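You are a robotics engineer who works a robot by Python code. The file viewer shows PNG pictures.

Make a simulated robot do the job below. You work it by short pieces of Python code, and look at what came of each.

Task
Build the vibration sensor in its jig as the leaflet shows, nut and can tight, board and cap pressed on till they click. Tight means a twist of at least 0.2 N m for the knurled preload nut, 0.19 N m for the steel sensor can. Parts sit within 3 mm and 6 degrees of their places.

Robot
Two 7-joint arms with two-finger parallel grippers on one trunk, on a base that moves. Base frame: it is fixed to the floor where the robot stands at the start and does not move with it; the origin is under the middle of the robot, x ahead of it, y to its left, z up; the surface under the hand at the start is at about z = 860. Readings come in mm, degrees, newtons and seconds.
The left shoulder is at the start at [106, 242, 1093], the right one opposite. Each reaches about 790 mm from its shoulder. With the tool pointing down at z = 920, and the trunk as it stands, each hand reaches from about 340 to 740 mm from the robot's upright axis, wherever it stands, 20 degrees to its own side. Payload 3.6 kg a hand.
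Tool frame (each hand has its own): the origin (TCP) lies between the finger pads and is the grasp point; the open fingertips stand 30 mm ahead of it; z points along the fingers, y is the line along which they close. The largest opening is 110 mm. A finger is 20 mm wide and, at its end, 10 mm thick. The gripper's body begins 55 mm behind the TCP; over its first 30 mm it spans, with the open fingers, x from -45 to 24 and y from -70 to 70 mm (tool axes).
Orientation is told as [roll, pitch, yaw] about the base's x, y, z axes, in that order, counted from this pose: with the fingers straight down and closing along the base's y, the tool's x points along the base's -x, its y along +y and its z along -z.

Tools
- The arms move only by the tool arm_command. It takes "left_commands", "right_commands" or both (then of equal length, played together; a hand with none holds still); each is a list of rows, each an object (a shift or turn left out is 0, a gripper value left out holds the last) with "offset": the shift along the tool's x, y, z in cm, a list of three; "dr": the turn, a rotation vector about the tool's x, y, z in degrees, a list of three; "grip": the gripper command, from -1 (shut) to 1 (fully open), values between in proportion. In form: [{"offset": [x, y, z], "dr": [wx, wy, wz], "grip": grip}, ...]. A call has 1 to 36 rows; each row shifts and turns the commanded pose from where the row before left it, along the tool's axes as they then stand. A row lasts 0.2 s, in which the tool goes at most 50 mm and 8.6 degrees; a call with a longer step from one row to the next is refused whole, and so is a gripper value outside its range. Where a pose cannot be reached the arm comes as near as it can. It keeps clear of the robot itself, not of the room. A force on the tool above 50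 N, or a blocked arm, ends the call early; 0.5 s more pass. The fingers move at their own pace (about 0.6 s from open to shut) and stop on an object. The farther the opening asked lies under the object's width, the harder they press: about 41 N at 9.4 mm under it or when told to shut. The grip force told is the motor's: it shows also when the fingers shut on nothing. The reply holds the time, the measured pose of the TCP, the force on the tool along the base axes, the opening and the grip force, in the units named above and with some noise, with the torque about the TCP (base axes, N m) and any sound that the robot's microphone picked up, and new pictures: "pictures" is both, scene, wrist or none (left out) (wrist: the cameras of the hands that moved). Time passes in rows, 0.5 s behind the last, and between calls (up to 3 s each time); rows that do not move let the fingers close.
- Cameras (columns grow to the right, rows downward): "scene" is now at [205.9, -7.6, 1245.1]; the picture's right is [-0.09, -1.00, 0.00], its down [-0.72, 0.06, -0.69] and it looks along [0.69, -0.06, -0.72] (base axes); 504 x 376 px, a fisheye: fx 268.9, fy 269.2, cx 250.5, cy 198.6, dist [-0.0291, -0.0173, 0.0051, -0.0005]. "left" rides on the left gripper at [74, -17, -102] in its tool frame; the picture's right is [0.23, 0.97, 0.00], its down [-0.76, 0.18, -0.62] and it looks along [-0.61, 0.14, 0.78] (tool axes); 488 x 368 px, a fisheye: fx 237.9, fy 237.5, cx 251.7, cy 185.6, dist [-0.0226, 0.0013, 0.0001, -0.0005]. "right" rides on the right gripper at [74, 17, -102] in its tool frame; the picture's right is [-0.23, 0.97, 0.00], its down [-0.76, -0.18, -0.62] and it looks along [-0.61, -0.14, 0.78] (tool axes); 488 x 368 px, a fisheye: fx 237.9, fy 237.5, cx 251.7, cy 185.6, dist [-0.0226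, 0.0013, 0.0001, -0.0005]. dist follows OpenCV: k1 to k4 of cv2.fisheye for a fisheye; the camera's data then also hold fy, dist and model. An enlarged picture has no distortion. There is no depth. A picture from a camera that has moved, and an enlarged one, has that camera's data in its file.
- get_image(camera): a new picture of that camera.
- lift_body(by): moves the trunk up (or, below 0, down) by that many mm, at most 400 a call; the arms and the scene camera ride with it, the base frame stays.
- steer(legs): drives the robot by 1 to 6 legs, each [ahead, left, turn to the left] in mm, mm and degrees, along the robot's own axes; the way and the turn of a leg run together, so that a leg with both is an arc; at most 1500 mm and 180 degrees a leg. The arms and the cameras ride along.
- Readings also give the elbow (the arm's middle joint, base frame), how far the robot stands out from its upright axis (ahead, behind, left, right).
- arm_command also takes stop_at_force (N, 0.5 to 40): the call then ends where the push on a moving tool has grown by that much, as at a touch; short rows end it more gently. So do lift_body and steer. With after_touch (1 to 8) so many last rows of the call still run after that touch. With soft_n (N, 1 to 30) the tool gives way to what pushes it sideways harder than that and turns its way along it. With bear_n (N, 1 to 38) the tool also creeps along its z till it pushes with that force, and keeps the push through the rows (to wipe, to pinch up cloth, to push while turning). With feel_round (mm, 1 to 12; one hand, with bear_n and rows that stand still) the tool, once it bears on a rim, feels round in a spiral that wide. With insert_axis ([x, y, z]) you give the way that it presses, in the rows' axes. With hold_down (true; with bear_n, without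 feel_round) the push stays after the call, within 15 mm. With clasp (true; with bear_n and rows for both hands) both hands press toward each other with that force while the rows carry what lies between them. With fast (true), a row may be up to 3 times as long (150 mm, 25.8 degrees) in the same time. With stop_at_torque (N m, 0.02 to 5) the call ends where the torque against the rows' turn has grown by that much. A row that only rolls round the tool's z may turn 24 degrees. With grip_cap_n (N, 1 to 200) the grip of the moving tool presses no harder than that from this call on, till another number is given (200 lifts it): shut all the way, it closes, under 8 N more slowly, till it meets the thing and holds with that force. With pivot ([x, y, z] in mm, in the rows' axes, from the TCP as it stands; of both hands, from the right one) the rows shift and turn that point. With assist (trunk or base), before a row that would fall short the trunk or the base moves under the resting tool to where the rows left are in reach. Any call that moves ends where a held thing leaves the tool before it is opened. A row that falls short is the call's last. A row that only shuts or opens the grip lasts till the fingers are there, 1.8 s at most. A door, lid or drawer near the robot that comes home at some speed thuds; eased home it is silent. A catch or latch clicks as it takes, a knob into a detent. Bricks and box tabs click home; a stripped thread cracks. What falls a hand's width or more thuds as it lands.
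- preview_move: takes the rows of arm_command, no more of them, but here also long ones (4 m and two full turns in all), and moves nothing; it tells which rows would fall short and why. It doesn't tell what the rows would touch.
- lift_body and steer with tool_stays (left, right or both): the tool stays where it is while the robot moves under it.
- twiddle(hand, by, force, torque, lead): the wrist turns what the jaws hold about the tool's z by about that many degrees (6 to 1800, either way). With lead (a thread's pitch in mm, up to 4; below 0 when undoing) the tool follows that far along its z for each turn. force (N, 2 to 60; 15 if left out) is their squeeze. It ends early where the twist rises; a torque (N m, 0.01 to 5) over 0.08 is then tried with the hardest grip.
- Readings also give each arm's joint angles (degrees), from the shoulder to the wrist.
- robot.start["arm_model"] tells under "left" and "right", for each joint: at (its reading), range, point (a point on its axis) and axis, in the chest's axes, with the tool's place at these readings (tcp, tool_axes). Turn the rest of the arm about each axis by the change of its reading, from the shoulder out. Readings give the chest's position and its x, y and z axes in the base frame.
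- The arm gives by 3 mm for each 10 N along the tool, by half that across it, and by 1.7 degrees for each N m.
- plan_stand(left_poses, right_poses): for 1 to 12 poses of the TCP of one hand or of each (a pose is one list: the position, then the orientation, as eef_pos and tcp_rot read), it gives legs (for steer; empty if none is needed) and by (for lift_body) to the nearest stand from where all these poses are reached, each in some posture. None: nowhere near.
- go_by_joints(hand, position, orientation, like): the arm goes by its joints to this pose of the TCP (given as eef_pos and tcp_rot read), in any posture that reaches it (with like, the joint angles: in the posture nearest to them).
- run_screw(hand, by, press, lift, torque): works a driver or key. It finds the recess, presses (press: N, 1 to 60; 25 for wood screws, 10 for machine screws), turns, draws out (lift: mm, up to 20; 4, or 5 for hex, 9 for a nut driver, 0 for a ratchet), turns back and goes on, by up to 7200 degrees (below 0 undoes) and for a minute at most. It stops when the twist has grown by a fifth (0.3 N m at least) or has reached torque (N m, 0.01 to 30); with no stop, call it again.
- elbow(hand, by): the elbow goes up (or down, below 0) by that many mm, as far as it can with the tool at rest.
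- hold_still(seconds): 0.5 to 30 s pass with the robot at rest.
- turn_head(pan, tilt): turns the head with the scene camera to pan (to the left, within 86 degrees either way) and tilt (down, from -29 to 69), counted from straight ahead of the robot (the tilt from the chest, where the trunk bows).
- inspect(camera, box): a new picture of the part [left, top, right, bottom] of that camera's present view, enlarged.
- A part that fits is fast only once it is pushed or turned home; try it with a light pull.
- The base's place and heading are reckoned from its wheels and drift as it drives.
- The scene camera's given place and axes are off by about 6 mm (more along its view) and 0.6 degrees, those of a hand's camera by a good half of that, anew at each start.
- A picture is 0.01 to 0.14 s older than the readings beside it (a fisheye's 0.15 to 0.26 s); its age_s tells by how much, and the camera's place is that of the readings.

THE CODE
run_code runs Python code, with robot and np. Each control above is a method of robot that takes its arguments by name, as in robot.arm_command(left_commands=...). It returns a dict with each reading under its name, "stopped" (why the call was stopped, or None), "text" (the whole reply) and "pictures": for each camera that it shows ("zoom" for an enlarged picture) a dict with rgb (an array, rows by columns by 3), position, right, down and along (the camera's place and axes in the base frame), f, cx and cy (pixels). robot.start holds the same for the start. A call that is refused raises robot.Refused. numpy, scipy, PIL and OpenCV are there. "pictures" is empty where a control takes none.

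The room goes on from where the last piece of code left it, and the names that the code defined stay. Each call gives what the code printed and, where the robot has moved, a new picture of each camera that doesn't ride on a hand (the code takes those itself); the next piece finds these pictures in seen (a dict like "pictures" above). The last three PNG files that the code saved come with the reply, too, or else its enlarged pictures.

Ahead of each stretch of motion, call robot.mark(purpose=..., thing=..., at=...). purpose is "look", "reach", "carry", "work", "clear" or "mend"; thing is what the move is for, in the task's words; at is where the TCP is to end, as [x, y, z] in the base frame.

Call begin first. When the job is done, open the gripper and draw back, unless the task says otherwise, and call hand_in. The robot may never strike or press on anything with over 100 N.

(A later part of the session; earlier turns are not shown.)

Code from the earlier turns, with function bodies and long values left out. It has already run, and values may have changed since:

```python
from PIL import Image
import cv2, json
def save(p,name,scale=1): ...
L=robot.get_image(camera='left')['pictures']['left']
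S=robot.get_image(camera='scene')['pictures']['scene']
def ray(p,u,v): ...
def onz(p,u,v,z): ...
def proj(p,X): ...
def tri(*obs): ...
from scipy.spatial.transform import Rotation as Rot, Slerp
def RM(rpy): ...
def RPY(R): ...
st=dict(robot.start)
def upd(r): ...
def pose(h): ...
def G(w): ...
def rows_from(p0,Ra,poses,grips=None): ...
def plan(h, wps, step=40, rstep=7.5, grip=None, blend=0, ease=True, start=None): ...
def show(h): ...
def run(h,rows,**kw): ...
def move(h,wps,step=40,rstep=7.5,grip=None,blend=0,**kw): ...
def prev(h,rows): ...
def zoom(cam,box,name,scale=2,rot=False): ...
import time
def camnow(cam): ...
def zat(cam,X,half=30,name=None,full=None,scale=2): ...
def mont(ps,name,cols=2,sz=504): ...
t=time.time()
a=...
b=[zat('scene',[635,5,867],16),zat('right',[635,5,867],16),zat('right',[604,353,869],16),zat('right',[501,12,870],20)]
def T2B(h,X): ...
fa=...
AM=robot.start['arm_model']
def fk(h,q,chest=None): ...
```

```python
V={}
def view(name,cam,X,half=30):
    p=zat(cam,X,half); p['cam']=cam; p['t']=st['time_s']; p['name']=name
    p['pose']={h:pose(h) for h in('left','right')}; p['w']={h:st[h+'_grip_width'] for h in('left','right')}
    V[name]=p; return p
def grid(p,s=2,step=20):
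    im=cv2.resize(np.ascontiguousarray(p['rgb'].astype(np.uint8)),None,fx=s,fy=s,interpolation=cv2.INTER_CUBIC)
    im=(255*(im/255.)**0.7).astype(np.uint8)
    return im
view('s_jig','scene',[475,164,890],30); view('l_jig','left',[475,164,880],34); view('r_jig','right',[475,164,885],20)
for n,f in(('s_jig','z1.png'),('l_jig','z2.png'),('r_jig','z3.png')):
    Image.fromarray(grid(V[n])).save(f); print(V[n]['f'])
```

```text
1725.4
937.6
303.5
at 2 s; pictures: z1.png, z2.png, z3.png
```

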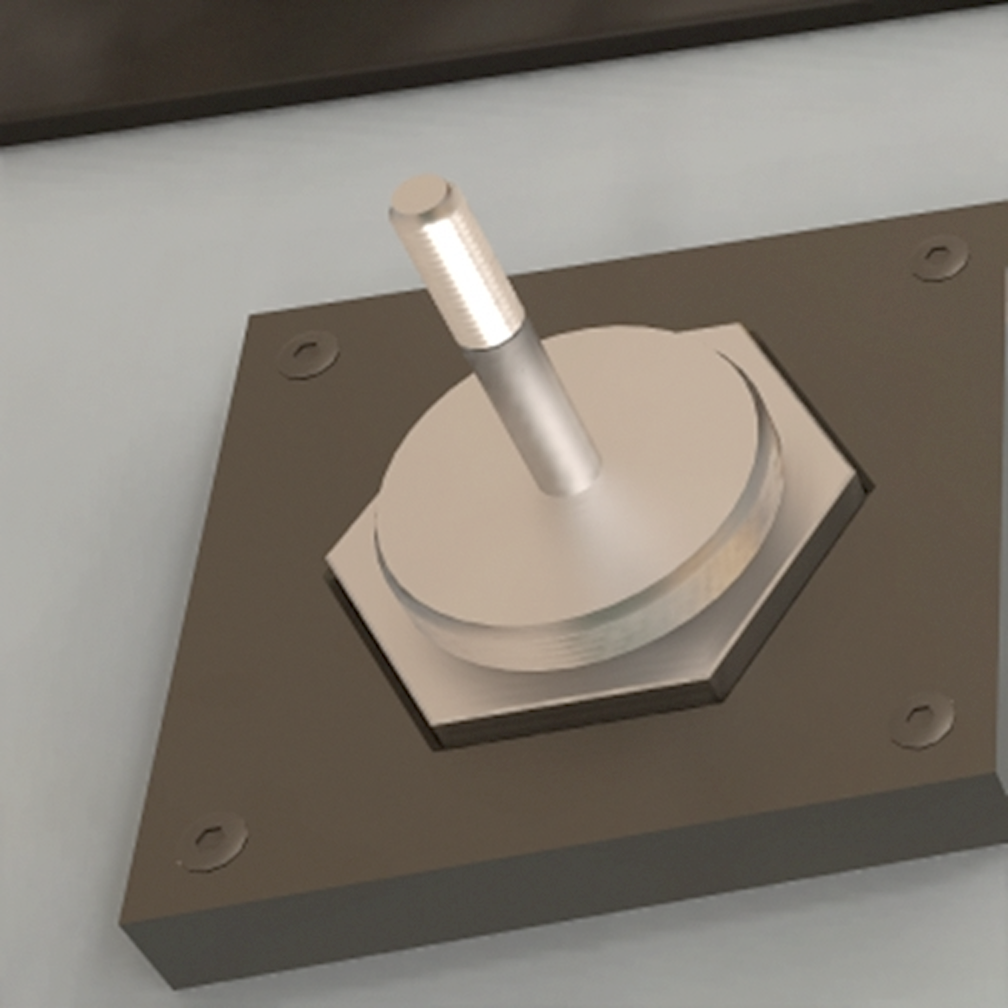

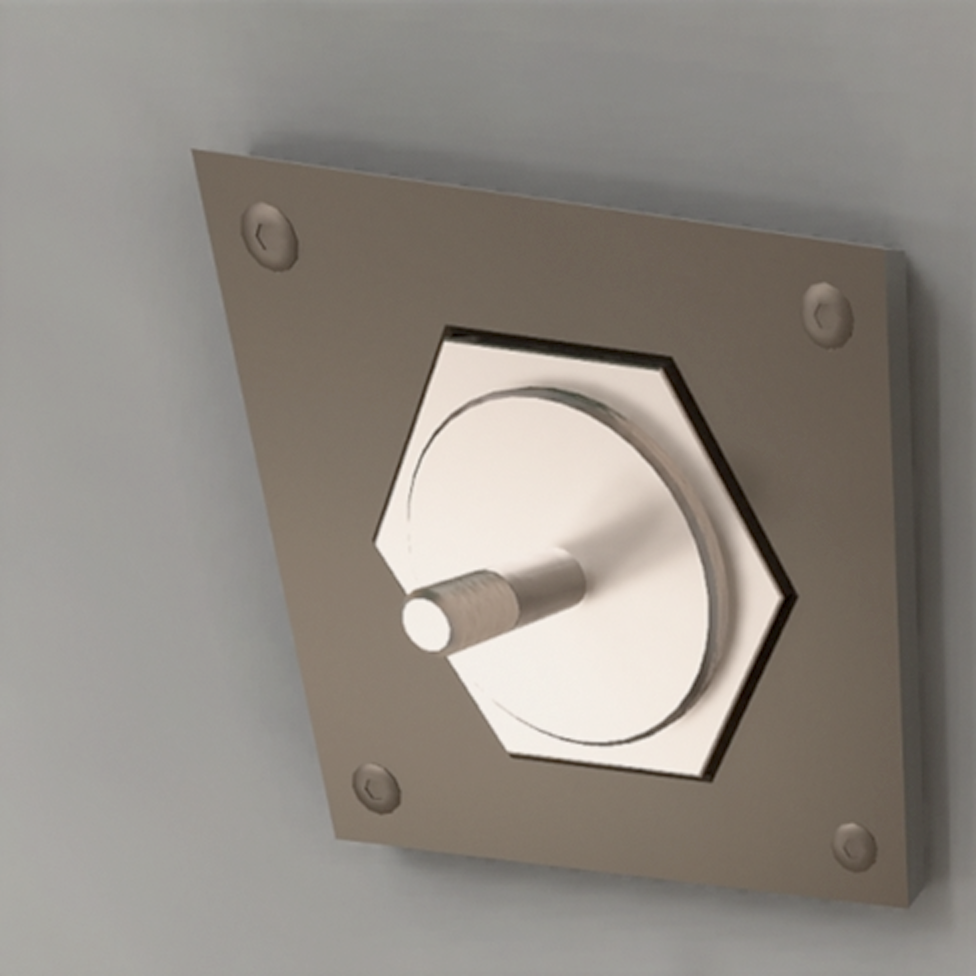

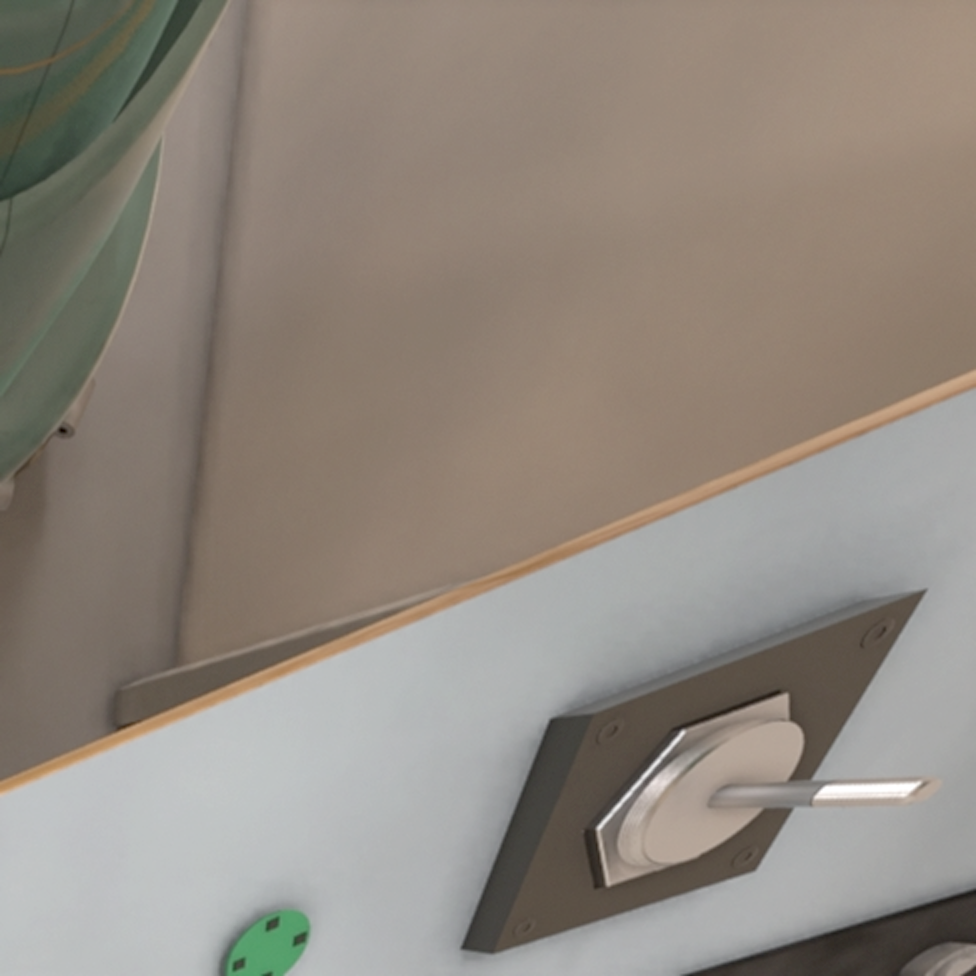

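```python
from scipy.optimize import least_squares
def ik(h,p,R,q0,chest=None,wm=0.02):
    rg=np.array(AM[h]['range']); mid=rg.mean(1); hw=(rg[:,1]-rg[:,0])/2
    def f(q):
        a,B,_=fk(h,q,chest); return np.r_[(a-p),Rot.from_matrix(B.T@R).as_rotvec(degrees=True)*5,wm*10*((q-mid)/hw)**3]
    s=least_squares(f,np.clip(q0,rg[:,0]+.01,rg[:,1]-.01),bounds=(rg[:,0],rg[:,1]),max_nfev=60)
    return s.x,np.linalg.norm(s.fun[:6])
targets={'sleeve':([621,249,905],[0,0,0]),'jig':([475,164,915],[0,0,0]),'jigup':([475,164,1000],[0,0,0]),'yR':([628,5,895],[0,-15,0]),'or':([622,64,897],[0,0,0]),'wash':([615,353,895],[0,20,0])}
for k,(p,o) in targets.items():
    q,e=ik('left',np.array(p,float),RM(o),np.array(st['left_joint angles'])); print(k,q,round(e,2),fk('left',q)[2][3])
for k in ['sleeve','jig','yR','wash']:
    print(k); prev('left',plan('left',[targets[k]]))
print(robot.plan_stand(left_poses=[list(p)+list(o) for p,o in targets.values()],right_poses=[[583,-372,930,0,0,0],[475,-406,895,0,0,0],[475,164,1030,0,0,30],[475,164,950,0,0,30]])['text'])
```

```text
sleeve [ 130.68  -23.    140.95   73.8  -107.72  -75.12   -8.93] 0.0 [ 378.97  135.63 1206.08]
jig [ 143.82  -23.    147.    101.17 -101.59  -75.47  -27.17] 113.6 [ 346.62  133.33 1263.16]
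jigup [ 154.85  -23.    147.     97.29 -106.94  -87.87  -13.99] 109.69 [ 309.7   133.33 1306.04]
yR [ 103.56  -23.    147.      2.   -119.82  -97.13   51.59] 69.25 [ 399.36  133.35 1067.48]
or [ 110.37  -23.    147.     17.24 -110.87 -105.56   46.47] 47.4 [ 400.36  133.34 1102.46]
wash [ 113.21   -3.83  127.07   38.97  -96.09 -114.98   11.39] 0.0 [ 417.62  243.   1126.98]
sleeve
every row is in reach
jig
left hand would fall short: row 2, 3, 4, 5, 6, 7, 8 (row 2: joint 1, 2 at its end (1 is at the shoulder); short by 37.0 mm and 0.0 degrees; another posture of the arm reaches the last pose; with assist the robot looks for a place from which the rows are in reach)
yR
left hand would fall short: row 2, 3, 4, 5, 6, 7, 8, 9, 10, 11, 12 (row 2: joint 1, 2, 3 at its end (1 is at the shoulder); short by 26.0 mm and 1.0 degrees; another posture of the arm reaches the last pose; with assist the robot looks for a place from which the rows are in reach)
wash
every row is in reach
legs: [[150.0, 75.0, 0.0]]
by: 0.0
at 2 s; pictures: scene
```

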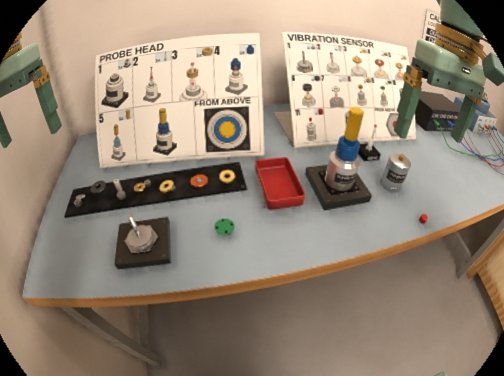

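```python
rng=np.random.default_rng(0)
def allik(h,p,R,n=30,chest=None):
    rg=np.array(AM[h]['range']); out=[]
    for i in range(n):
        q,e=ik(h,np.array(p,float),R,rng.uniform(rg[:,0],rg[:,1]),chest,wm=0.1)
        if e<1 and not any(np.abs(q-x).max()<15 for x in out): out.append(q)
    return out
for k,(p,o) in targets.items():
    print(k)
    for q in allik('left',p,RM(o),20): print('   ',q.round(0),fk('left',q)[2][3].round(0))
for p,o in [([583,-372,930],[0,0,0]),([475,-406,895],[0,0,0]),([475,164,1030],[0,0,30]),([475,164,950],[0,0,30]),([628,5,895],[0,-15,0])]:
    print(p,o)
    for q in allik('right',p,RM(o),20): print('   ',q.round(0),fk('right',q)[2][3].round(0))
```

```text
sleeve
    [ 76.  23. -35.  74. 154. 164. 132.] [376. 348. 977.]
    [ 131.  -23.  141.   74. -108.  -75.   -9.] [ 379.  136. 1206.]
    [  92.   34.  -69.   74. -148.  126.  172.] [ 375.  394. 1048.]
    [ -60.  147.   62.   74.  -98.   91. -172.] [ 375.  389. 1156.]
    [ 118.   34. -114.   74. -102.   93. -172.] [ 375.  392. 1147.]
    [-60. 147.  62.  74. 135. -91.  62.] [ 375.  389. 1156.]
    [ 77. -23.  39.  74.  59. 158.  81.] [380. 136. 982.]
    [131. -23. 141.  74.  30.  75. 129.] [ 379.  136. 1206.]
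    [ 100.   36.  -83.   74.  124. -115.   76.] [ 375.  401. 1078.]
jig
    [-50. 143.  60. 114. 128. -83.  93.] [ 350.  408. 1197.]
    [ 110.   42.  -95.  114.  127. -106.  105.] [ 356.  428. 1116.]
    [ -48.  144.   58.  114.  -98.   81. -135.] [ 349.  405. 1204.]
jigup
    [ 127.   41. -101.  111. -106.  107. -146.] [ 343.  421. 1190.]
    [ 123.   41.  -96.  111.  142. -112.  106.] [ 347.  423. 1174.]
    [ -40.  143.   64.  111.  -93.   93. -144.] [ 328.  409. 1237.]
yR
    [ 68. -16. -24.  69. 127. 144. 153.] [363. 142. 943.]
    [  76.   -5.  -44.   69.   80. -136.   95.] [389. 194. 968.]
    [  98.    6.  -83.   69.  102. -105.   95.] [ 418.  245. 1063.]
    [ 113.    5. -108.   69. -113.   84. -139.] [ 417.  238. 1134.]
or
    [ 101.   10.  -85.   62.  122. -113.   88.] [ 418.  269. 1078.]
    [ 114.    9. -111.   62. -100.   93. -159.] [ 416.  260. 1138.]
wash
    [105.  -7.  99.  39.  26. 128. 102.] [ 419.  229. 1094.]
    [ 101.   30.  -86.   39.  144. -140.   64.] [ 391.  370. 1079.]
    [ 103.   -8.   93.   39.  -54. -132.   16.] [ 419.  228. 1086.]
    [  99.   -7.   80.   39.  -36. -140.   21.] [ 418.  229. 1070.]
[583, -372, 930] [0, 0, 0]
    [ 103.   54.  -84.   81. -131.  117.  168.] [ 314. -477. 1093.]
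    [125. -19. 119.  81.  40.  87. 102.] [ 393. -165. 1191.]
    [  93.  -21.   68.   81.  -27. -134.   -6.] [ 404. -156. 1048.]
    [ 103.   54.  -84.   81.  128. -117.   66.] [ 314. -477. 1094.]
    [-48. 132.  50.  81. 138. -90.  50.] [ 314. -460. 1181.]
[475, -406, 895] [0, 0, 0]
    [136. -15. 130. 107.  47.  65.  90.] [ 377. -181. 1238.]
    [ -24.  123.   18.  107.  -90.   72. -172.] [ 235. -501. 1216.]
    [  93.   74.  -79.  107.  124. -112.   69.] [ 216. -536. 1079.]
    [  82.  -23.   66.  107.  -19. -142.  -22.] [ 387. -145.  995.]
    [ 82. -23.  66. 107.  50. 142.  48.] [ 387. -145.  995.]
[475, 164, 1030] [0, 0, 30]
    [ 118.  -21.  -82.   53.  143. -124.   89.] [ 377. -103. 1166.]
[475, 164, 950] [0, 0, 30]
    [ 118.  -20. -100.   59. -103.  102. -165.] [ 382. -110. 1157.]
    [ 108.  -19.  -85.   59.  130. -116.   87.] [ 390. -112. 1115.]
[628, 5, 895] [0, -15, 0]
    [  98.    4.  -83.   66.  101. -105.   95.] [ 418. -235. 1063.]
    [ 69. -18. -24.  66. 128. 142. 156.] [ 363. -137.  948.]
    [  87.    1.  -65.   66.   92. -119.   97.] [ 409. -222. 1017.]
    [ 112.    3. -108.   66. -113.   84. -140.] [ 417. -229. 1132.]
    [  76.   -8.  -42.   66.   76. -136.   94.] [ 386. -181.  968.]
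at 2 s; pictures: none, as the robot has not moved
```

```python
print('table corner',onz(L,360,20,860),onz(S,24,297,860),'left edge',onz(L,297,236,860),'back left',onz(S,79,135,860),'front edge right',onz(S,400,245,860))
print('leaflet foot',onz(S,100,167,860),onz(S,264,155,860))
print('wall corner floor?',onz(S,146,370,0),ray(S,45,20),ray(S,65,100))
q0=np.array(st['left_joint angles'])
for tgt in ([540,250,1080],):
  for like in ([115,38,-88,95,135,-115,85],[125,38,-105,95,-105,105,-160]):
    q1,e=ik('left',np.array(tgt,float),RM([0,0,0]),np.array(like,float),wm=.1); print(q1,e)
    for s in np.linspace(0,1,11):
        p,R,pts=fk('left',q0+(q1-q0)*s); print('  ',p.round(0),R[:,2].round(2),'elbow',pts[3].round(0),'wrist',pts[5].round(0))
```

```text
table corner [341.91 439.89 860.  ] [346.08 430.4  860.  ] left edge [836.81 499.31 860.  ] back left [921.1  505.38 860.  ] front edge right [ 426.67 -315.22  860.  ]
leaflet foot [724.04 339.7  860.  ] [715.89 -85.77 860.  ]
wall corner floor? [351.37 463.17   0.  ] (array([ 205.9,   -7.6, 1245.1]), array([0.81, 0.59, 0.05])) (array([ 205.9,   -7.6, 1245.1]), array([ 0.78,  0.57, -0.27]))
[ 131.45   43.38  -98.11   89.15  154.65 -126.43   91.05] 0.005974343372014693
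   [ 485.  298. 1137.] [-0. -0. -1.] elbow [ 249.  133. 1351.] wrist [ 485.  298. 1327.]
   [ 499.  392. 1196.] [ 0.43 -0.15 -0.89] elbow [ 263.  175. 1356.] wrist [ 418.  420. 1365.]
   [ 471.  505. 1286.] [ 0.8   0.04 -0.6 ] elbow [ 274.  214. 1357.] wrist [ 320.  497. 1400.]
   [ 388.  589. 1400.] [ 0.91  0.37 -0.19] elbow [ 282.  249. 1353.] wrist [ 216.  518. 1437.]
   [ 287.  591. 1525.] [0.8  0.55 0.24] elbow [ 289.  279. 1345.] wrist [ 135.  485. 1478.]
   [ 233.  497. 1628.] [0.69 0.45 0.58] elbow [ 297.  305. 1334.] wrist [ 102.  412. 1519.]
   [ 272.  352. 1668.] [0.75 0.15 0.64] elbow [ 306.  329. 1318.] wrist [ 129.  323. 1546.]
   [ 389.  227. 1610.] [ 0.93 -0.09  0.34] elbow [ 317.  352. 1297.] wrist [ 211.  244. 1544.]
   [ 513.  174. 1457.] [ 0.97 -0.13 -0.22] elbow [ 325.  377. 1271.] wrist [ 330.  199. 1499.]
   [ 572.  195. 1258.] [ 0.64 -0.03 -0.77] elbow [ 330.  405. 1239.] wrist [ 451.  201. 1405.]
   [ 540.  250. 1080.] [ 0. -0. -1.] elbow [ 326.  434. 1204.] wrist [ 540.  250. 1270.]
[ 148.92   38.63 -124.74   90.65  -90.05  105.18 -172.  ] 5.951040727601262
   [ 485.  298. 1137.] [-0. -0. -1.] elbow [ 249.  133. 1351.] wrist [ 485.  298. 1327.]
   [ 469.  476. 1215.] [ 0.37  0.28 -0.89] elbow [ 254.  173. 1361.] wrist [ 399.  423. 1383.]
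   [ 339.  632. 1317.] [ 0.33  0.74 -0.59] elbow [ 255.  209. 1367.] wrist [ 276.  491. 1429.]
   [ 129.  677. 1434.] [-0.12  0.98 -0.18] elbow [ 254.  240. 1370.] wrist [ 151.  492. 1468.]
   [ -63.  568. 1549.] [-0.64  0.73  0.23] elbow [ 254.  265. 1368.] wrist [  60.  429. 1505.]
   [-131.  342. 1636.] [-0.84  0.07  0.53] elbow [ 259.  286. 1363.] wrist [  29.  328. 1535.]
   [ -30.  103. 1659.] [-0.53 -0.62  0.58] elbow [ 267.  306. 1354.] wrist [  70.  221. 1549.]
   [ 191.  -39. 1592.] [ 0.09 -0.95  0.29] elbow [ 278.  328. 1340.] wrist [ 175.  143. 1537.]
   [ 419.  -33. 1439.] [ 0.56 -0.79 -0.25] elbow [ 290.  354. 1320.] wrist [ 313.  117. 1486.]
   [ 547.   90. 1247.] [ 0.53 -0.34 -0.77] elbow [ 299.  384. 1295.] wrist [ 447.  155. 1394.]
   [ 538.  248. 1078.] [ 0.01  0.   -1.  ] elbow [ 301.  417. 1265.] wrist [ 536.  248. 1268.]
at 2 s; pictures: none, as the robot has not moved
```

```python
def Rz(a): return Rot.from_euler('z',a,degrees=True).as_matrix()
def margin(h,q):
    rg=np.array(AM[h]['range']); m=np.minimum(q-rg[:,0],rg[:,1]-q); return m.min(),int(m.argmin())+1
TL={'sleeve':([621,249,905],[0,0,0]),'jig':([475,164,912],[0,0,0]),'jigup':([475,164,990],[0,0,0]),'yR':([622,5,895],[0,-17,0]),'yRup':([600,5,960],[0,-17,0]),'or':([622,64,897],[0,0,0]),'yM':([612,145,895],[-15,8,30]),'wash':([620,353,895],[0,22,0]),'washup':([635,353,945],[0,22,0])}
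def evalstand(h,T,b,qs,verbose=False,dz=0):
    out=[]
    for k,(p,o) in T.items():
        pl=Rz(-b[2])@(np.array(p,float)-[b[0],b[1],dz]); q,e=ik(h,pl,Rz(-b[2])@RM(o),qs,wm=0.1)
        m,j=margin(h,q); out.append(f"{k}:{'X%d'%e if e>1 else '%d(j%d)'%(m,j)}")
        if verbose: print(k,q.round(0),round(e,1),(Rz(b[2])@fk(h,q)[2][3]+[b[0],b[1],dz]).round(0))
    print(b,dz,' '.join(out))
qs=np.array([125,-10,125,74,-100,-85,-9.])
for b in [(60,-220,0),(100,-260,0),(130,-300,0),(60,-200,-10),(30,-200,-15),(30,-150,-15),(0,-150,-20),(0,-100,-25),(-30,-80,-30),(0,-200,-20),(60,-250,-10)]:
    evalstand('left',TL,b,qs)
Rr=camnow('right'); save(Rr,'r.png',2)
```

```text
(60, -220, 0) 0 sleeve:14(j2) jig:4(j2) jigup:0(j2) yR:X56 yRup:X62 or:0(j2) yM:9(j2) wash:X16 washup:X27
(100, -260, 0) 0 sleeve:17(j2) jig:6(j2) jigup:0(j2) yR:X35 yRup:X38 or:1(j2) yM:12(j2) wash:X7 washup:X18
(130, -300, 0) 0 sleeve:23(j2) jig:9(j2) jigup:6(j2) yR:X7 yRup:X9 or:3(j2) yM:16(j2) wash:X9 washup:X19
(60, -200, -10) 0 sleeve:20(j2) jig:7(j2) jigup:0(j2) yR:X16 yRup:X22 or:3(j2) yM:14(j2) wash:33(j4) washup:15(j4)
(30, -200, -15) 0 sleeve:28(j2) jig:10(j2) jigup:7(j2) yR:2(j3) yRup:1(j2) or:5(j2) yM:21(j2) wash:X3 washup:X13
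(30, -150, -15) 0 sleeve:20(j2) jig:6(j2) jigup:0(j2) yR:X14 yRup:X22 or:3(j2) yM:14(j2) wash:41(j4) washup:30(j4)
(0, -150, -20) 0 sleeve:28(j2) jig:9(j2) jigup:5(j2) yR:3(j2) yRup:0(j2) or:6(j2) yM:21(j2) wash:23(j4) washup:X7
(0, -100, -25) 0 sleeve:26(j2) jig:8(j2) jigup:4(j2) yR:2(j3) yRup:0(j2) or:6(j2) yM:20(j2) wash:44(j6) washup:37(j6)
(-30, -80, -30) 0 sleeve:32(j2) jig:10(j2) jigup:7(j2) yR:5(j2) yRup:1(j2) or:8(j2) yM:25(j2) wash:40(j4) washup:29(j4)
(0, -200, -20) 0 sleeve:37(j2) jig:16(j2) jigup:15(j2) yR:6(j2) yRup:2(j2) or:9(j2) yM:29(j2) wash:X19 washup:X30
(60, -250, -10) 0 sleeve:29(j2) jig:11(j2) jigup:9(j2) yR:2(j3) yRup:1(j2) or:5(j2) yM:22(j2) wash:X13 washup:X24
at 2 s; pictures: r.png
```

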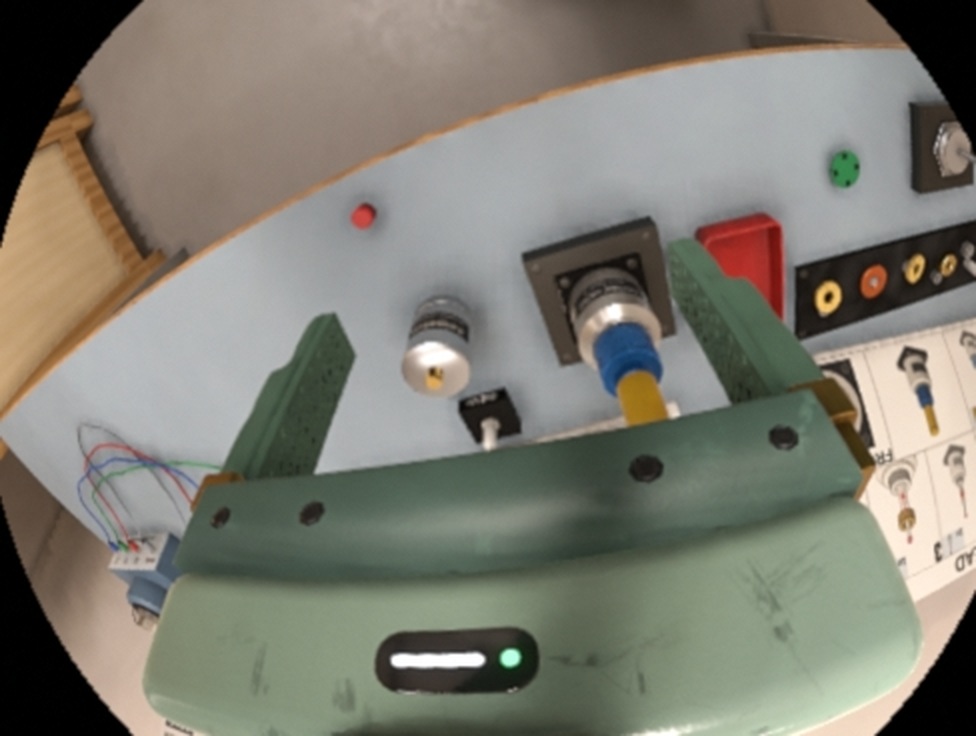

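```python
Sn=camnow('scene')
print('can top',tri((Sn,401,157),(Rr,217,188)),'cap',tri((Sn,424,217),(Rr,181,108)),'board',tri((Sn,224,226),(Rr,422,84)))
print('probe base',tri((Sn,370,199),(Rr,262,127)),tri((Sn,324,206),(Rr,326,109)))
o,d=ray(Sn,356,110); print('probe top',[o+d*(x-o[0])/d[0] for x in (570,590)])
TL2=dict(TL); TL2.update({'board':([501,12,895],[0,0,0]),'can':([583,-372,935],[0,0,-40]),'canup':([560,-372,1040],[0,0,-40]),'cap':([475,-406,895],[0,0,-50]),'jigcan':([475,164,1050],[0,0,0])})
qo=np.array([110,25,-90,80,125,-110,90.])
def wallgap(b,W):
    Sh=Rz(b[2])@np.array([106,242,1093.])+[b[0],b[1],0]; d=np.linalg.norm(W-Sh); u=(W-Sh)/d
    if d>600: return 999
    a=(313**2-290**2+d*d)/(2*d); r=np.sqrt(313**2-a*a); n=np.array([-.118,.993,0]); c=Sh+a*u
    return (np.array([351,463,0])-c)@n-r*np.sqrt(1-(n@u)**2)
for b in [(50,-170,-15),(40,-160,-20),(30,-150,-22),(20,-150,-25),(40,-170,-25),(10,-170,-25),(0,-130,-30)]:
    evalstand('left',TL2,b,qo); print('     wall gap',[round(wallgap(b,np.array(W))) for W in ([475,164,1100.],[618,300,1090.],[550,260,1150.])],'right hand',(Rz(b[2])@[452,-280,0]+[b[0],b[1],0]).round(0))
```

```text
can top (array([ 578.99, -360.12,  949.92]), [2.1, 2.1]) cap (array([ 467.51, -391.93,  883.32]), [0.87, 0.87]) board (array([496.61,  11.  , 872.62]), [3.52, 3.52])
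probe base (array([ 531.41, -281.5 ,  879.87]), [1.75, 1.75]) (array([ 522.6 , -177.66,  877.72]), [3.31, 3.31])
probe top [array([ 570.  , -214.64, 1059.  ]), array([ 590.  , -226.  , 1048.78])]
(50, -170, -15) 0 sleeve:38(j5) jig:10(j4) jigup:13(j4) yR:24(j4) yRup:20(j4) or:38(j4) yM:32(j5) wash:22(j5) washup:14(j5) board:9(j4) can:18(j2) canup:17(j2) cap:14(j2) jigcan:9(j5)
     wall gap [103, 132, 110] right hand [ 414. -557.    0.]
(40, -160, -20) 0 sleeve:37(j5) jig:9(j4) jigup:12(j4) yR:22(j4) yRup:18(j4) or:36(j4) yM:31(j5) wash:22(j5) washup:14(j6) board:8(j4) can:25(j2) canup:19(j5) cap:20(j2) jigcan:9(j5)
     wall gap [107, 134, 114] right hand [ 369. -578.    0.]
(30, -150, -22) 0 sleeve:37(j5) jig:9(j4) jigup:12(j4) yR:23(j4) yRup:19(j4) or:37(j4) yM:31(j5) wash:22(j5) washup:13(j6) board:8(j4) can:26(j2) canup:19(j5) cap:21(j2) jigcan:8(j5)
     wall gap [104, 132, 111] right hand [ 344. -579.    0.]
(20, -150, -25) 0 sleeve:37(j5) jig:10(j4) jigup:13(j4) yR:23(j4) yRup:19(j4) or:37(j4) yM:29(j5) wash:23(j6) washup:12(j6) board:8(j4) can:31(j2) canup:19(j5) cap:26(j2) jigcan:9(j5)
     wall gap [113, 142, 120] right hand [ 311. -595.    0.]
(40, -170, -25) 0 sleeve:36(j5) jig:9(j4) jigup:12(j4) yR:18(j4) yRup:14(j4) or:33(j4) yM:29(j5) wash:24(j6) washup:11(j6) board:4(j4) can:34(j5) canup:17(j5) cap:29(j2) jigcan:8(j5)
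     wall gap [130, 155, 136] right hand [ 331. -615.    0.]
(10, -170, -25) 0 sleeve:36(j5) jig:15(j4) jigup:17(j4) yR:25(j4) yRup:21(j4) or:39(j5) yM:28(j5) wash:21(j6) washup:X5 board:10(j4) can:35(j2) canup:19(j5) cap:30(j2) jigcan:9(j5)
     wall gap [131, 165, 141] right hand [ 301. -615.    0.]
(0, -130, -30) 0 sleeve:36(j5) jig:11(j4) jigup:14(j4) yR:24(j4) yRup:20(j4) or:38(j4) yM:29(j5) wash:23(j6) washup:11(j6) board:10(j4) can:35(j2) canup:20(j5) cap:31(j2) jigcan:9(j5)
     wall gap [111, 142, 119] right hand [ 251. -598.    0.]
at 2 s; pictures: none, as the robot has not moved
```

```python
for n,X in dict(wash=[604,350,868],mass=[618,300,875],sleeve=[615,249,878],nut=[616,196,868],yM=[612,140,868],org=[622,64,868],yR=[632,5,866]).items():
    view('s_'+n,'scene',X,16); view('l_'+n,'left',X,14)
for n,X in dict(yM=[612,140,868],yR=[632,5,866],can=[579,-362,905],cap=[470,-395,868]).items(): view('r_'+n,'right',X,14 if n!='can' else 34)
view('s_can','scene',[579,-362,905],24); view('s_cap','scene',[470,-395,868],16); view('s_board','scene',[500,12,870],16)
mont([V['s_wash'],V['l_wash'],V['s_yR'],V['l_yR']],'z1.png')
mont([V['r_yR'],V['r_yM'],V['s_yM'],V['l_yM']],'z2.png')
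mont([V['s_can'],V['r_can'],V['s_cap'],V['r_cap']],'z3.png')
```

```text
at 2 s; pictures: z1.png, z2.png, z3.png
```

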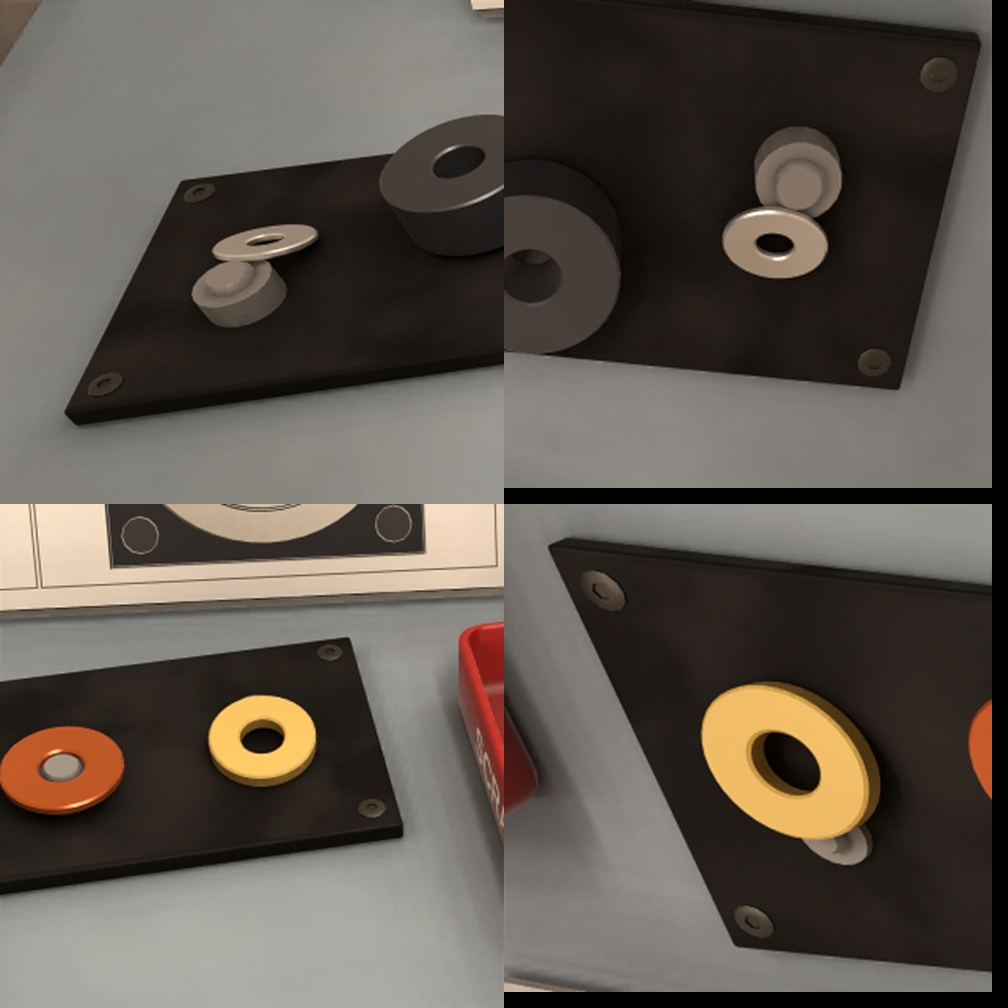

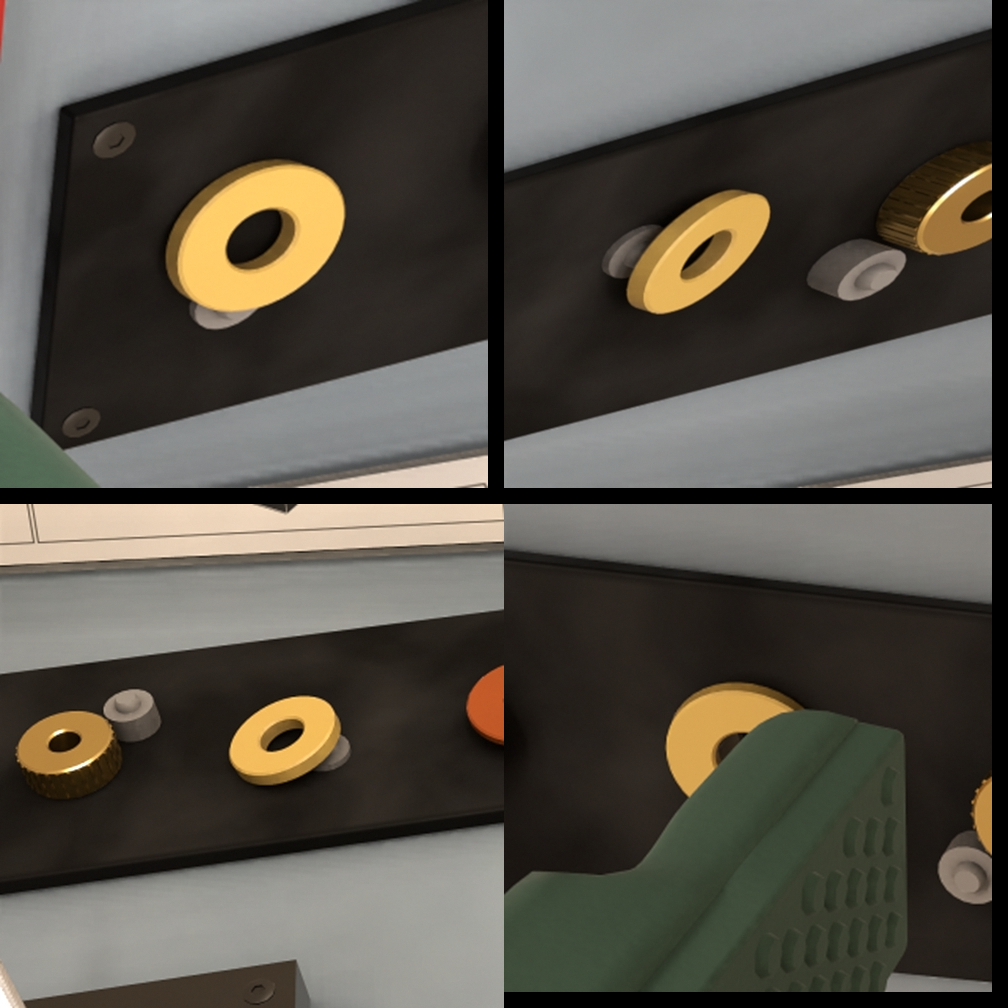

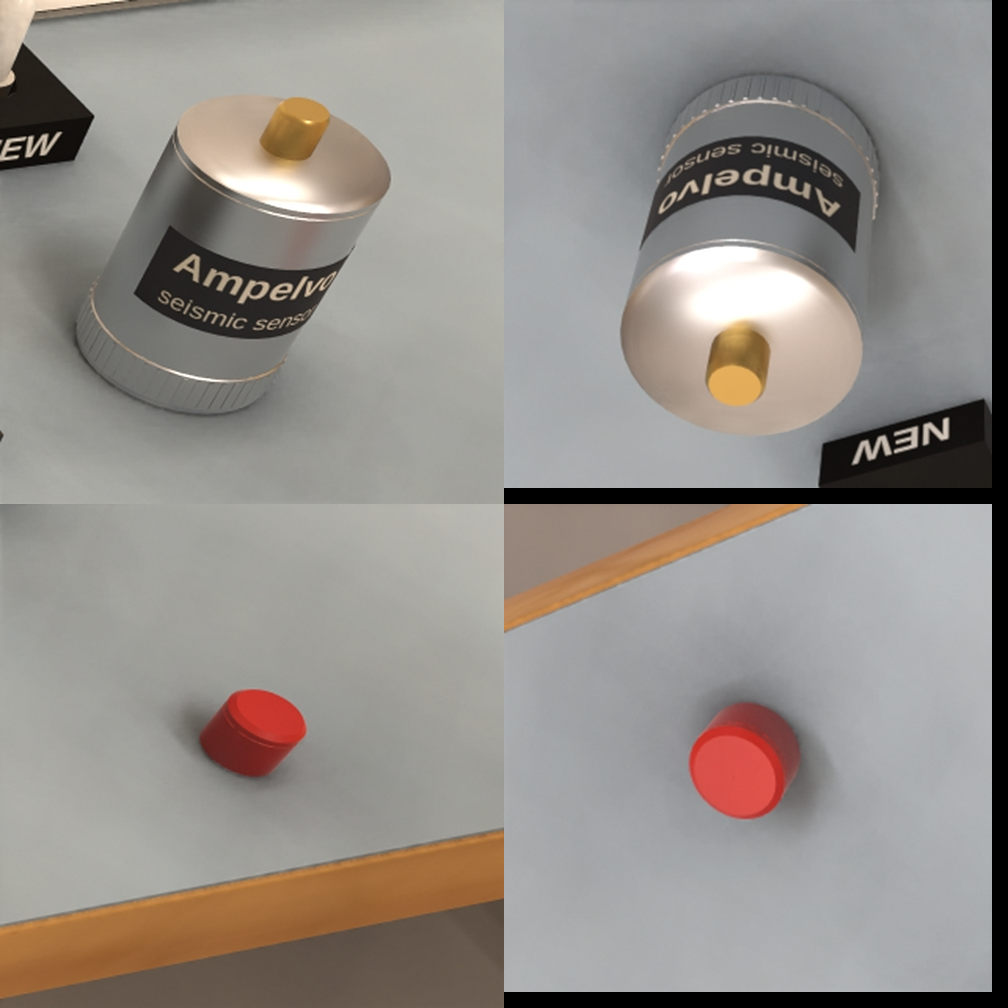

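```python
from scipy.ndimage import map_coordinates, gaussian_filter
OBS={}
def addobs(n,d,s=1,off=(0,0)):
    OBS.setdefault(n,{}).update({k:(np.array(v,float)-off+.5)/s-.5 for k,v in d.items()})
addobs('s_jig',dict(Jfl=(249,314),Jnl=(120,921),Jnr=(996,773),stud=(419,194),Jnlb=(175,990),jfl=(307,352),jfr=(938,256),jnl=(210,839),jnr=(920,716)),2)
addobs('l_jig',dict(Jnr=(191,149),Jnl=(887,249),Jfr=(335,838),Jfl=(908,908),stud=(427,624),jnr=(267,236),jnl=(826,314),jfr=(374,789),jfl=(853,847),Jnlb=(904,251)),2)
addobs('r_jig',dict(Jnr=(591,713),Jnl=(927,589),Jfl=(755,871),Jfr=(494,953),stud=(925,789)),2)
addobs('s_wash',dict(Sfl=(182,181),Snl=(65,411),sfl=(199,191),snl=(104,383)))
addobs('l_wash',dict(Snl=(477,45),Sfl=(396,389),snl=(434,74),sfl=(370,362)))
addobs('s_yR',dict(Sfr=(349,133),Snr=(403,320),sfr=(329,148),snr=(371,303)))
addobs('l_yR',dict(Snr=(44,42),Sfr=(231,442),snr=(98,87),sfr=(249,417)))
addobs('r_yR',dict(snr=(115,140),sfr=(82,423),Snr=(74,112),Sfr=(44,454)))
addobs('s_can',dict(cantop=(303,110))); addobs('r_can',dict(cantop=(231,385)))
addobs('s_cap',dict(captop=(269,208))); addobs('r_cap',dict(captop=(231,271)))
for p in V.values(): p['stand']=0
CAL={c:np.zeros(6) for c in('scene','left','right')}
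def corr(p,c=None,e=None):
    c=CAL[p['cam']] if c is None else c
    A=np.array([p['right'],p['down'],p['along']]).T; U,_,Wt=np.linalg.svd(A); A=U@Wt
    pos=p['position']+A@c[:3]; A=A@Rot.from_rotvec(c[3:],degrees=True).as_matrix()
    if e is not None:
        pos=pos+e[:3]; A=Rot.from_rotvec(e[3:],degrees=True).as_matrix()@A
    q=dict(p); q.update(position=pos,right=A[:,0],down=A[:,1],along=A[:,2]); return q
names=sorted({k for d in OBS.values() for k in d})
PT={k:tri(*[(V[n],*d[k]) for n,d in OBS.items() if k in d])[0] for k in names}
def f(x):
    cal=dict(zip(('scene','left','right'),x[:18].reshape(3,6))); P=dict(zip(names,x[18:].reshape(-1,3))); r=[]
    for n,d in OBS.items():
        q=corr(V[n],cal[V[n]['cam']]); r+=list((proj(q,np.array([P[k] for k in d]))-np.array(list(d.values()))).ravel()/0.8)
    r+=list(cal['scene']/[4,4,8,.4,.4,.4])+list(cal['left']/[2,2,4,.25,.25,.25])+list(cal['right']/[2,2,4,.25,.25,.25])
    for g in (['Jfl','Jfr','Jnl','Jnr'],['Sfl','Sfr','Snl','Snr'],['sfl','sfr','snl','snr']):
        z=np.array([P[k][2] for k in g]); r+=list((z-z.mean())/.1)
    return np.array(r)
s=least_squares(f,np.r_[np.zeros(18),np.array([PT[k] for k in names]).ravel()])
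CAL=dict(zip(('scene','left','right'),s.x[:18].reshape(3,6))); PT=dict(zip(names,s.x[18:].reshape(-1,3)))
print(np.sqrt(np.mean(s.fun**2)),np.abs(s.fun).max(),CAL); print(np.sqrt(np.diag(np.linalg.inv(s.jac.T@s.jac)))[:24])
for k in names: print(k,PT[k])
```

```text
0.656837715716385 2.8606467404648583 {'scene': array([-2.88,  5.25,  0.28,  0.12, -0.17, -0.08]), 'left': array([-0.15, -1.79, -1.47, -0.06, -0.34, -0.  ]), 'right': array([0.27, 2.98, 0.54, 0.45, 0.13, 0.23])}
[1.61 1.65 2.61 0.1  0.13 0.11 1.91 1.59 2.77 0.13 0.15 0.14 1.91 1.54 2.76 0.11 0.13 0.13 2.35 1.92 3.22 2.33 1.65 3.21]
Jfl [510.95 219.09 875.21]
Jfr [522.15 120.13 875.24]
Jnl [420.18 208.66 875.22]
Jnlb [419.94 208.42 859.28]
Jnr [431.31 109.53 875.22]
Sfl [634.2  393.22 864.73]
Sfr [682.09 -21.05 864.83]
Snl [546.85 383.29 864.75]
Snr [593.96 -31.56 864.72]
cantop [ 586.74 -363.47  945.89]
captop [ 471.58 -395.54  874.78]
jfl [502.89 209.06 876.09]
jfr [512.22 127.97 876.19]
jnl [429.67 200.66 876.25]
jnr [439.09 119.5  876.58]
sfl [627.6  384.65 865.95]
sfr [673.91 -14.68 865.88]
snl [554.63 376.34 865.96]
snr [600.97 -23.11 865.95]
stud [471.48 164.45 941.05]
at 2 s; pictures: none, as the robot has not moved
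```

```python
def frame(n):
    n=n/np.linalg.norm(n); a=np.cross([0,1,0],n); a/=np.linalg.norm(a); return a,np.cross(n,a),n
def circ(c,n,r,z,th):
    a,b,n=frame(n); return c+z*n+r*(np.outer(np.cos(th),a)+np.outer(np.sin(th),b))
def prep(p):
    if 'sm' not in p: p['sm']=gaussian_filter(p['rgb'].astype(float),(0.8,0.8,0))
    return p['sm']
def snap(p,pts,nor,rad,ming=3,nogreen=True):
    im=prep(p); s=np.arange(-rad-1,rad+1.01,.25); X=pts[:,None,:]+s[None,:,None]*nor[:,None,:]
    I=np.stack([map_coordinates(im[...,k],[X[...,1],X[...,0]],order=1,mode='nearest') for k in range(3)],-1)
    g=np.linalg.norm(I[:,8:]-I[:,:-8],axis=-1)/2; ss=s[4:-4]
    j=(g*np.exp(-.5*(ss/(rad*1.2))**2)).argmax(1); k=np.arange(len(j))
    ok=(g[k,j]>ming)&(j>0)&(j<len(ss)-1); E=pts+ss[j][:,None]*nor
    H,W=im.shape[:2]; ok&=(E[:,0]>3)&(E[:,1]>3)&(E[:,0]<W-4)&(E[:,1]<H-4)
    return E,ok
def occl(q,X,grow=0.8):
    # hidden by the left fingers?
    p,R=q['pose']['left']; w=q['w']['left']/2; o=(q['position']-p)@R; Y=(X-p)@R; hid=np.zeros(len(X),bool)
    for t in np.r_[np.linspace(0,.12,25),np.linspace(.13,.8,60)]:
        Z=Y+(o-Y)*t*min(1,160/np.linalg.norm(o)); ay=np.abs(Z[:,1])
        hid|=(np.abs(Z[:,0])<10+grow)&(ay>w-grow)&(ay<w+np.where(Z[:,2]>4,10,17)+grow)&(Z[:,2]<30+grow)&(Z[:,2]>-60)
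        hid|=(Z[:,0]>-45)&(Z[:,0]<24)&(ay<70)&(Z[:,2]<-53)&(Z[:,2]>-120)
    return hid
def val(e,d): return eval(e,{},d) if isinstance(e,str) else e
def fitpart(views,d,free,circles,rads=(8,5,3,2.5),draw=None,prior={},occ=True,ming=3,crop=None):
    # d: x,y,z,nx,ny + sizes ; circles: (radius,height,arc) arc: (lo,hi) of cos(angle to camera)
    d=dict(d); qs=[corr(V[v],e=V[v].get('e')) if isinstance(v,str) else v for v in views]; th=np.linspace(0,2*np.pi,120,endpoint=False)
    def cn(d): return np.array([d['x'],d['y'],d['z']]),np.array([d['nx'],d['ny'],np.sqrt(1-d['nx']**2-d['ny']**2)])
    for rad in rads:
        M=[]; c,n=cn(d)
        for q in qs:
            a,b,_=frame(n); v=q['position']-c; ph=np.arctan2(v@b,v@a)
            for r,z,arc in circles:
                t=th[(np.cos(th-ph)>=arc[0])&(np.cos(th-ph)<=arc[1])]
                X=circ(c,n,val(r,d),val(z,d),t); P=proj(q,X); T=proj(q,circ(c,n,val(r,d),val(z,d),t+.01))-P
                N=np.c_[T[:,1],-T[:,0]]; N/=np.linalg.norm(N,axis=1)[:,None]
                E,ok=snap(q,P,N,rad,ming)
                if occ: ok&=~occl(q,X)
                M.append((q,r,z,t[ok],E[ok],N[ok]))
        def f(x):
            e=dict(d); e.update(zip(free,x)); c,n=cn(e)
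            return np.concatenate([((proj(q,circ(c,n,val(r,e),val(z,e),t))-E)*N).sum(1) for q,r,z,t,E,N in M]+[[(e[k]-m)/sg] for k,(m,sg) in prior.items()])
        s=least_squares(f,[d[k] for k in free],loss='cauchy' if rad<5 else 'soft_l1',f_scale=.5 if rad<5 else 1.); d.update(zip(free,map(float,s.x)))
    c,n=cn(d); ims=[]
    for q in qs:
        im=cv2.resize(np.ascontiguousarray(q['rgb'].astype(np.uint8)),None,fx=3,fy=3,interpolation=cv2.INTER_CUBIC); allp=[]
        for qq,r,z,t,E,N in M:
            if qq is q:
                P=proj(q,circ(c,n,val(r,d),val(z,d),t)); allp.append(proj(q,circ(c,n,val(r,d),val(z,d),th))); res=np.abs(((P-E)*N).sum(1))
                for u,e in zip(P,res): cv2.circle(im,tuple(int(round(x*16)) for x in (u+.5)*3-.5),20,(0,255,255) if e<.8 else (255,0,0),-1,cv2.LINE_AA,4)
        A=np.concatenate(allp)*3; m=(A.min(0)+A.max(0))/2; hs=max((A.max(0)-A.min(0)).max()/2*1.25,100)
        ims.append(np.array(Image.fromarray(im).crop((int(m[0]-hs),int(m[1]-hs),int(m[0]+hs),int(m[1]+hs))).resize((504,504),Image.LANCZOS)))
    if draw: mont(ims,draw,cols=min(len(ims),2 if len(ims)!=3 else 3))
    print({k:round(d[k],3 if k[0]=='n' else 2) for k in d},'tilt %.1f dir %.0f'%(np.degrees(np.arccos(n[2])),np.degrees(np.arctan2(n[1],n[0]))),'med %.2f n %d in %.2f'%(np.median(np.abs(s.fun)),len(s.fun),np.mean(np.abs(s.fun)<.8)))
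    return d
FAR=(-1,-.1);NEAR=(.1,1);ALL=(-1,1)
RING=[('R','h',FAR),('R','-h',NEAR),('r','hi',(.3,1)),('r','-hi',(-1,-.5))]
C=lambda n:corr(V[n],e=V[n].get('e'))
def D(X,nx=0,ny=0,**k): return dict(x=X[0],y=X[1],z=X[2],nx=nx,ny=ny,**k)
PART={}
X=tri((C('s_yR'),262,236),(C('l_yR'),287,257),(C('r_yR'),256,236))[0]
PART['yR']=fitpart(['s_yR','l_yR','r_yR'],D(X,-.22,0,R=15,r=6,h=2,hi=2),['x','y','z','nx','ny','R','r','h','hi'],RING,(10,8,5,3,2.5),'z1.png')
X=tri((C('s_yM'),285,236),(C('r_yM'),194,252))[0]
d=dict(PART['yR']); d.update(D(X,.08,.2))
PART['yM']=fitpart(['s_yM','r_yM'],d,['x','y','z','nx','ny'],RING[:3],(10,8,5,3,2.5),'z2.png')
X=tri((C('s_wash'),265,242),(C('l_wash'),271,243))[0]
PART['wash']=fitpart(['s_wash','l_wash'],D(X,.36,0,R=11,r=4.3,h=.7,hi=.7),['x','y','z','nx','ny','R','r','h','hi'],RING,(8,5,3,2.5),'z3.png')
```

```text
{'x': 628.13, 'y': 7.52, 'z': 872.0, 'nx': -0.166, 'ny': 0.002, 'R': 15.94, 'r': 6.68, 'h': -0.04, 'hi': 0.13} tilt 9.5 dir 179 med 0.25 n 599 in 0.93
code18:29: RuntimeWarning: invalid value encountered in sqrt
  def cn(d): return np.array([d['x'],d['y'],d['z']]),np.array([d['nx'],d['ny'],np.sqrt(1-d['nx']**2-d['ny']**2)])
{'x': 610.28, 'y': 136.34, 'z': 872.55, 'nx': -0.001, 'ny': 0.207, 'R': 15.94, 'r': 6.68, 'h': -0.04, 'hi': 0.13} tilt 11.9 dir 90 med 0.28 n 320 in 0.91
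{'x': 599.65, 'y': 351.84, 'z': 871.4, 'nx': 0.408, 'ny': -0.032, 'R': 11.73, 'r': 4.45, 'h': 0.31, 'hi': 0.23} tilt 24.2 dir -4 med 0.23 n 387 in 0.94
at 2 s; pictures: z1.png, z2.png, z3.png
```

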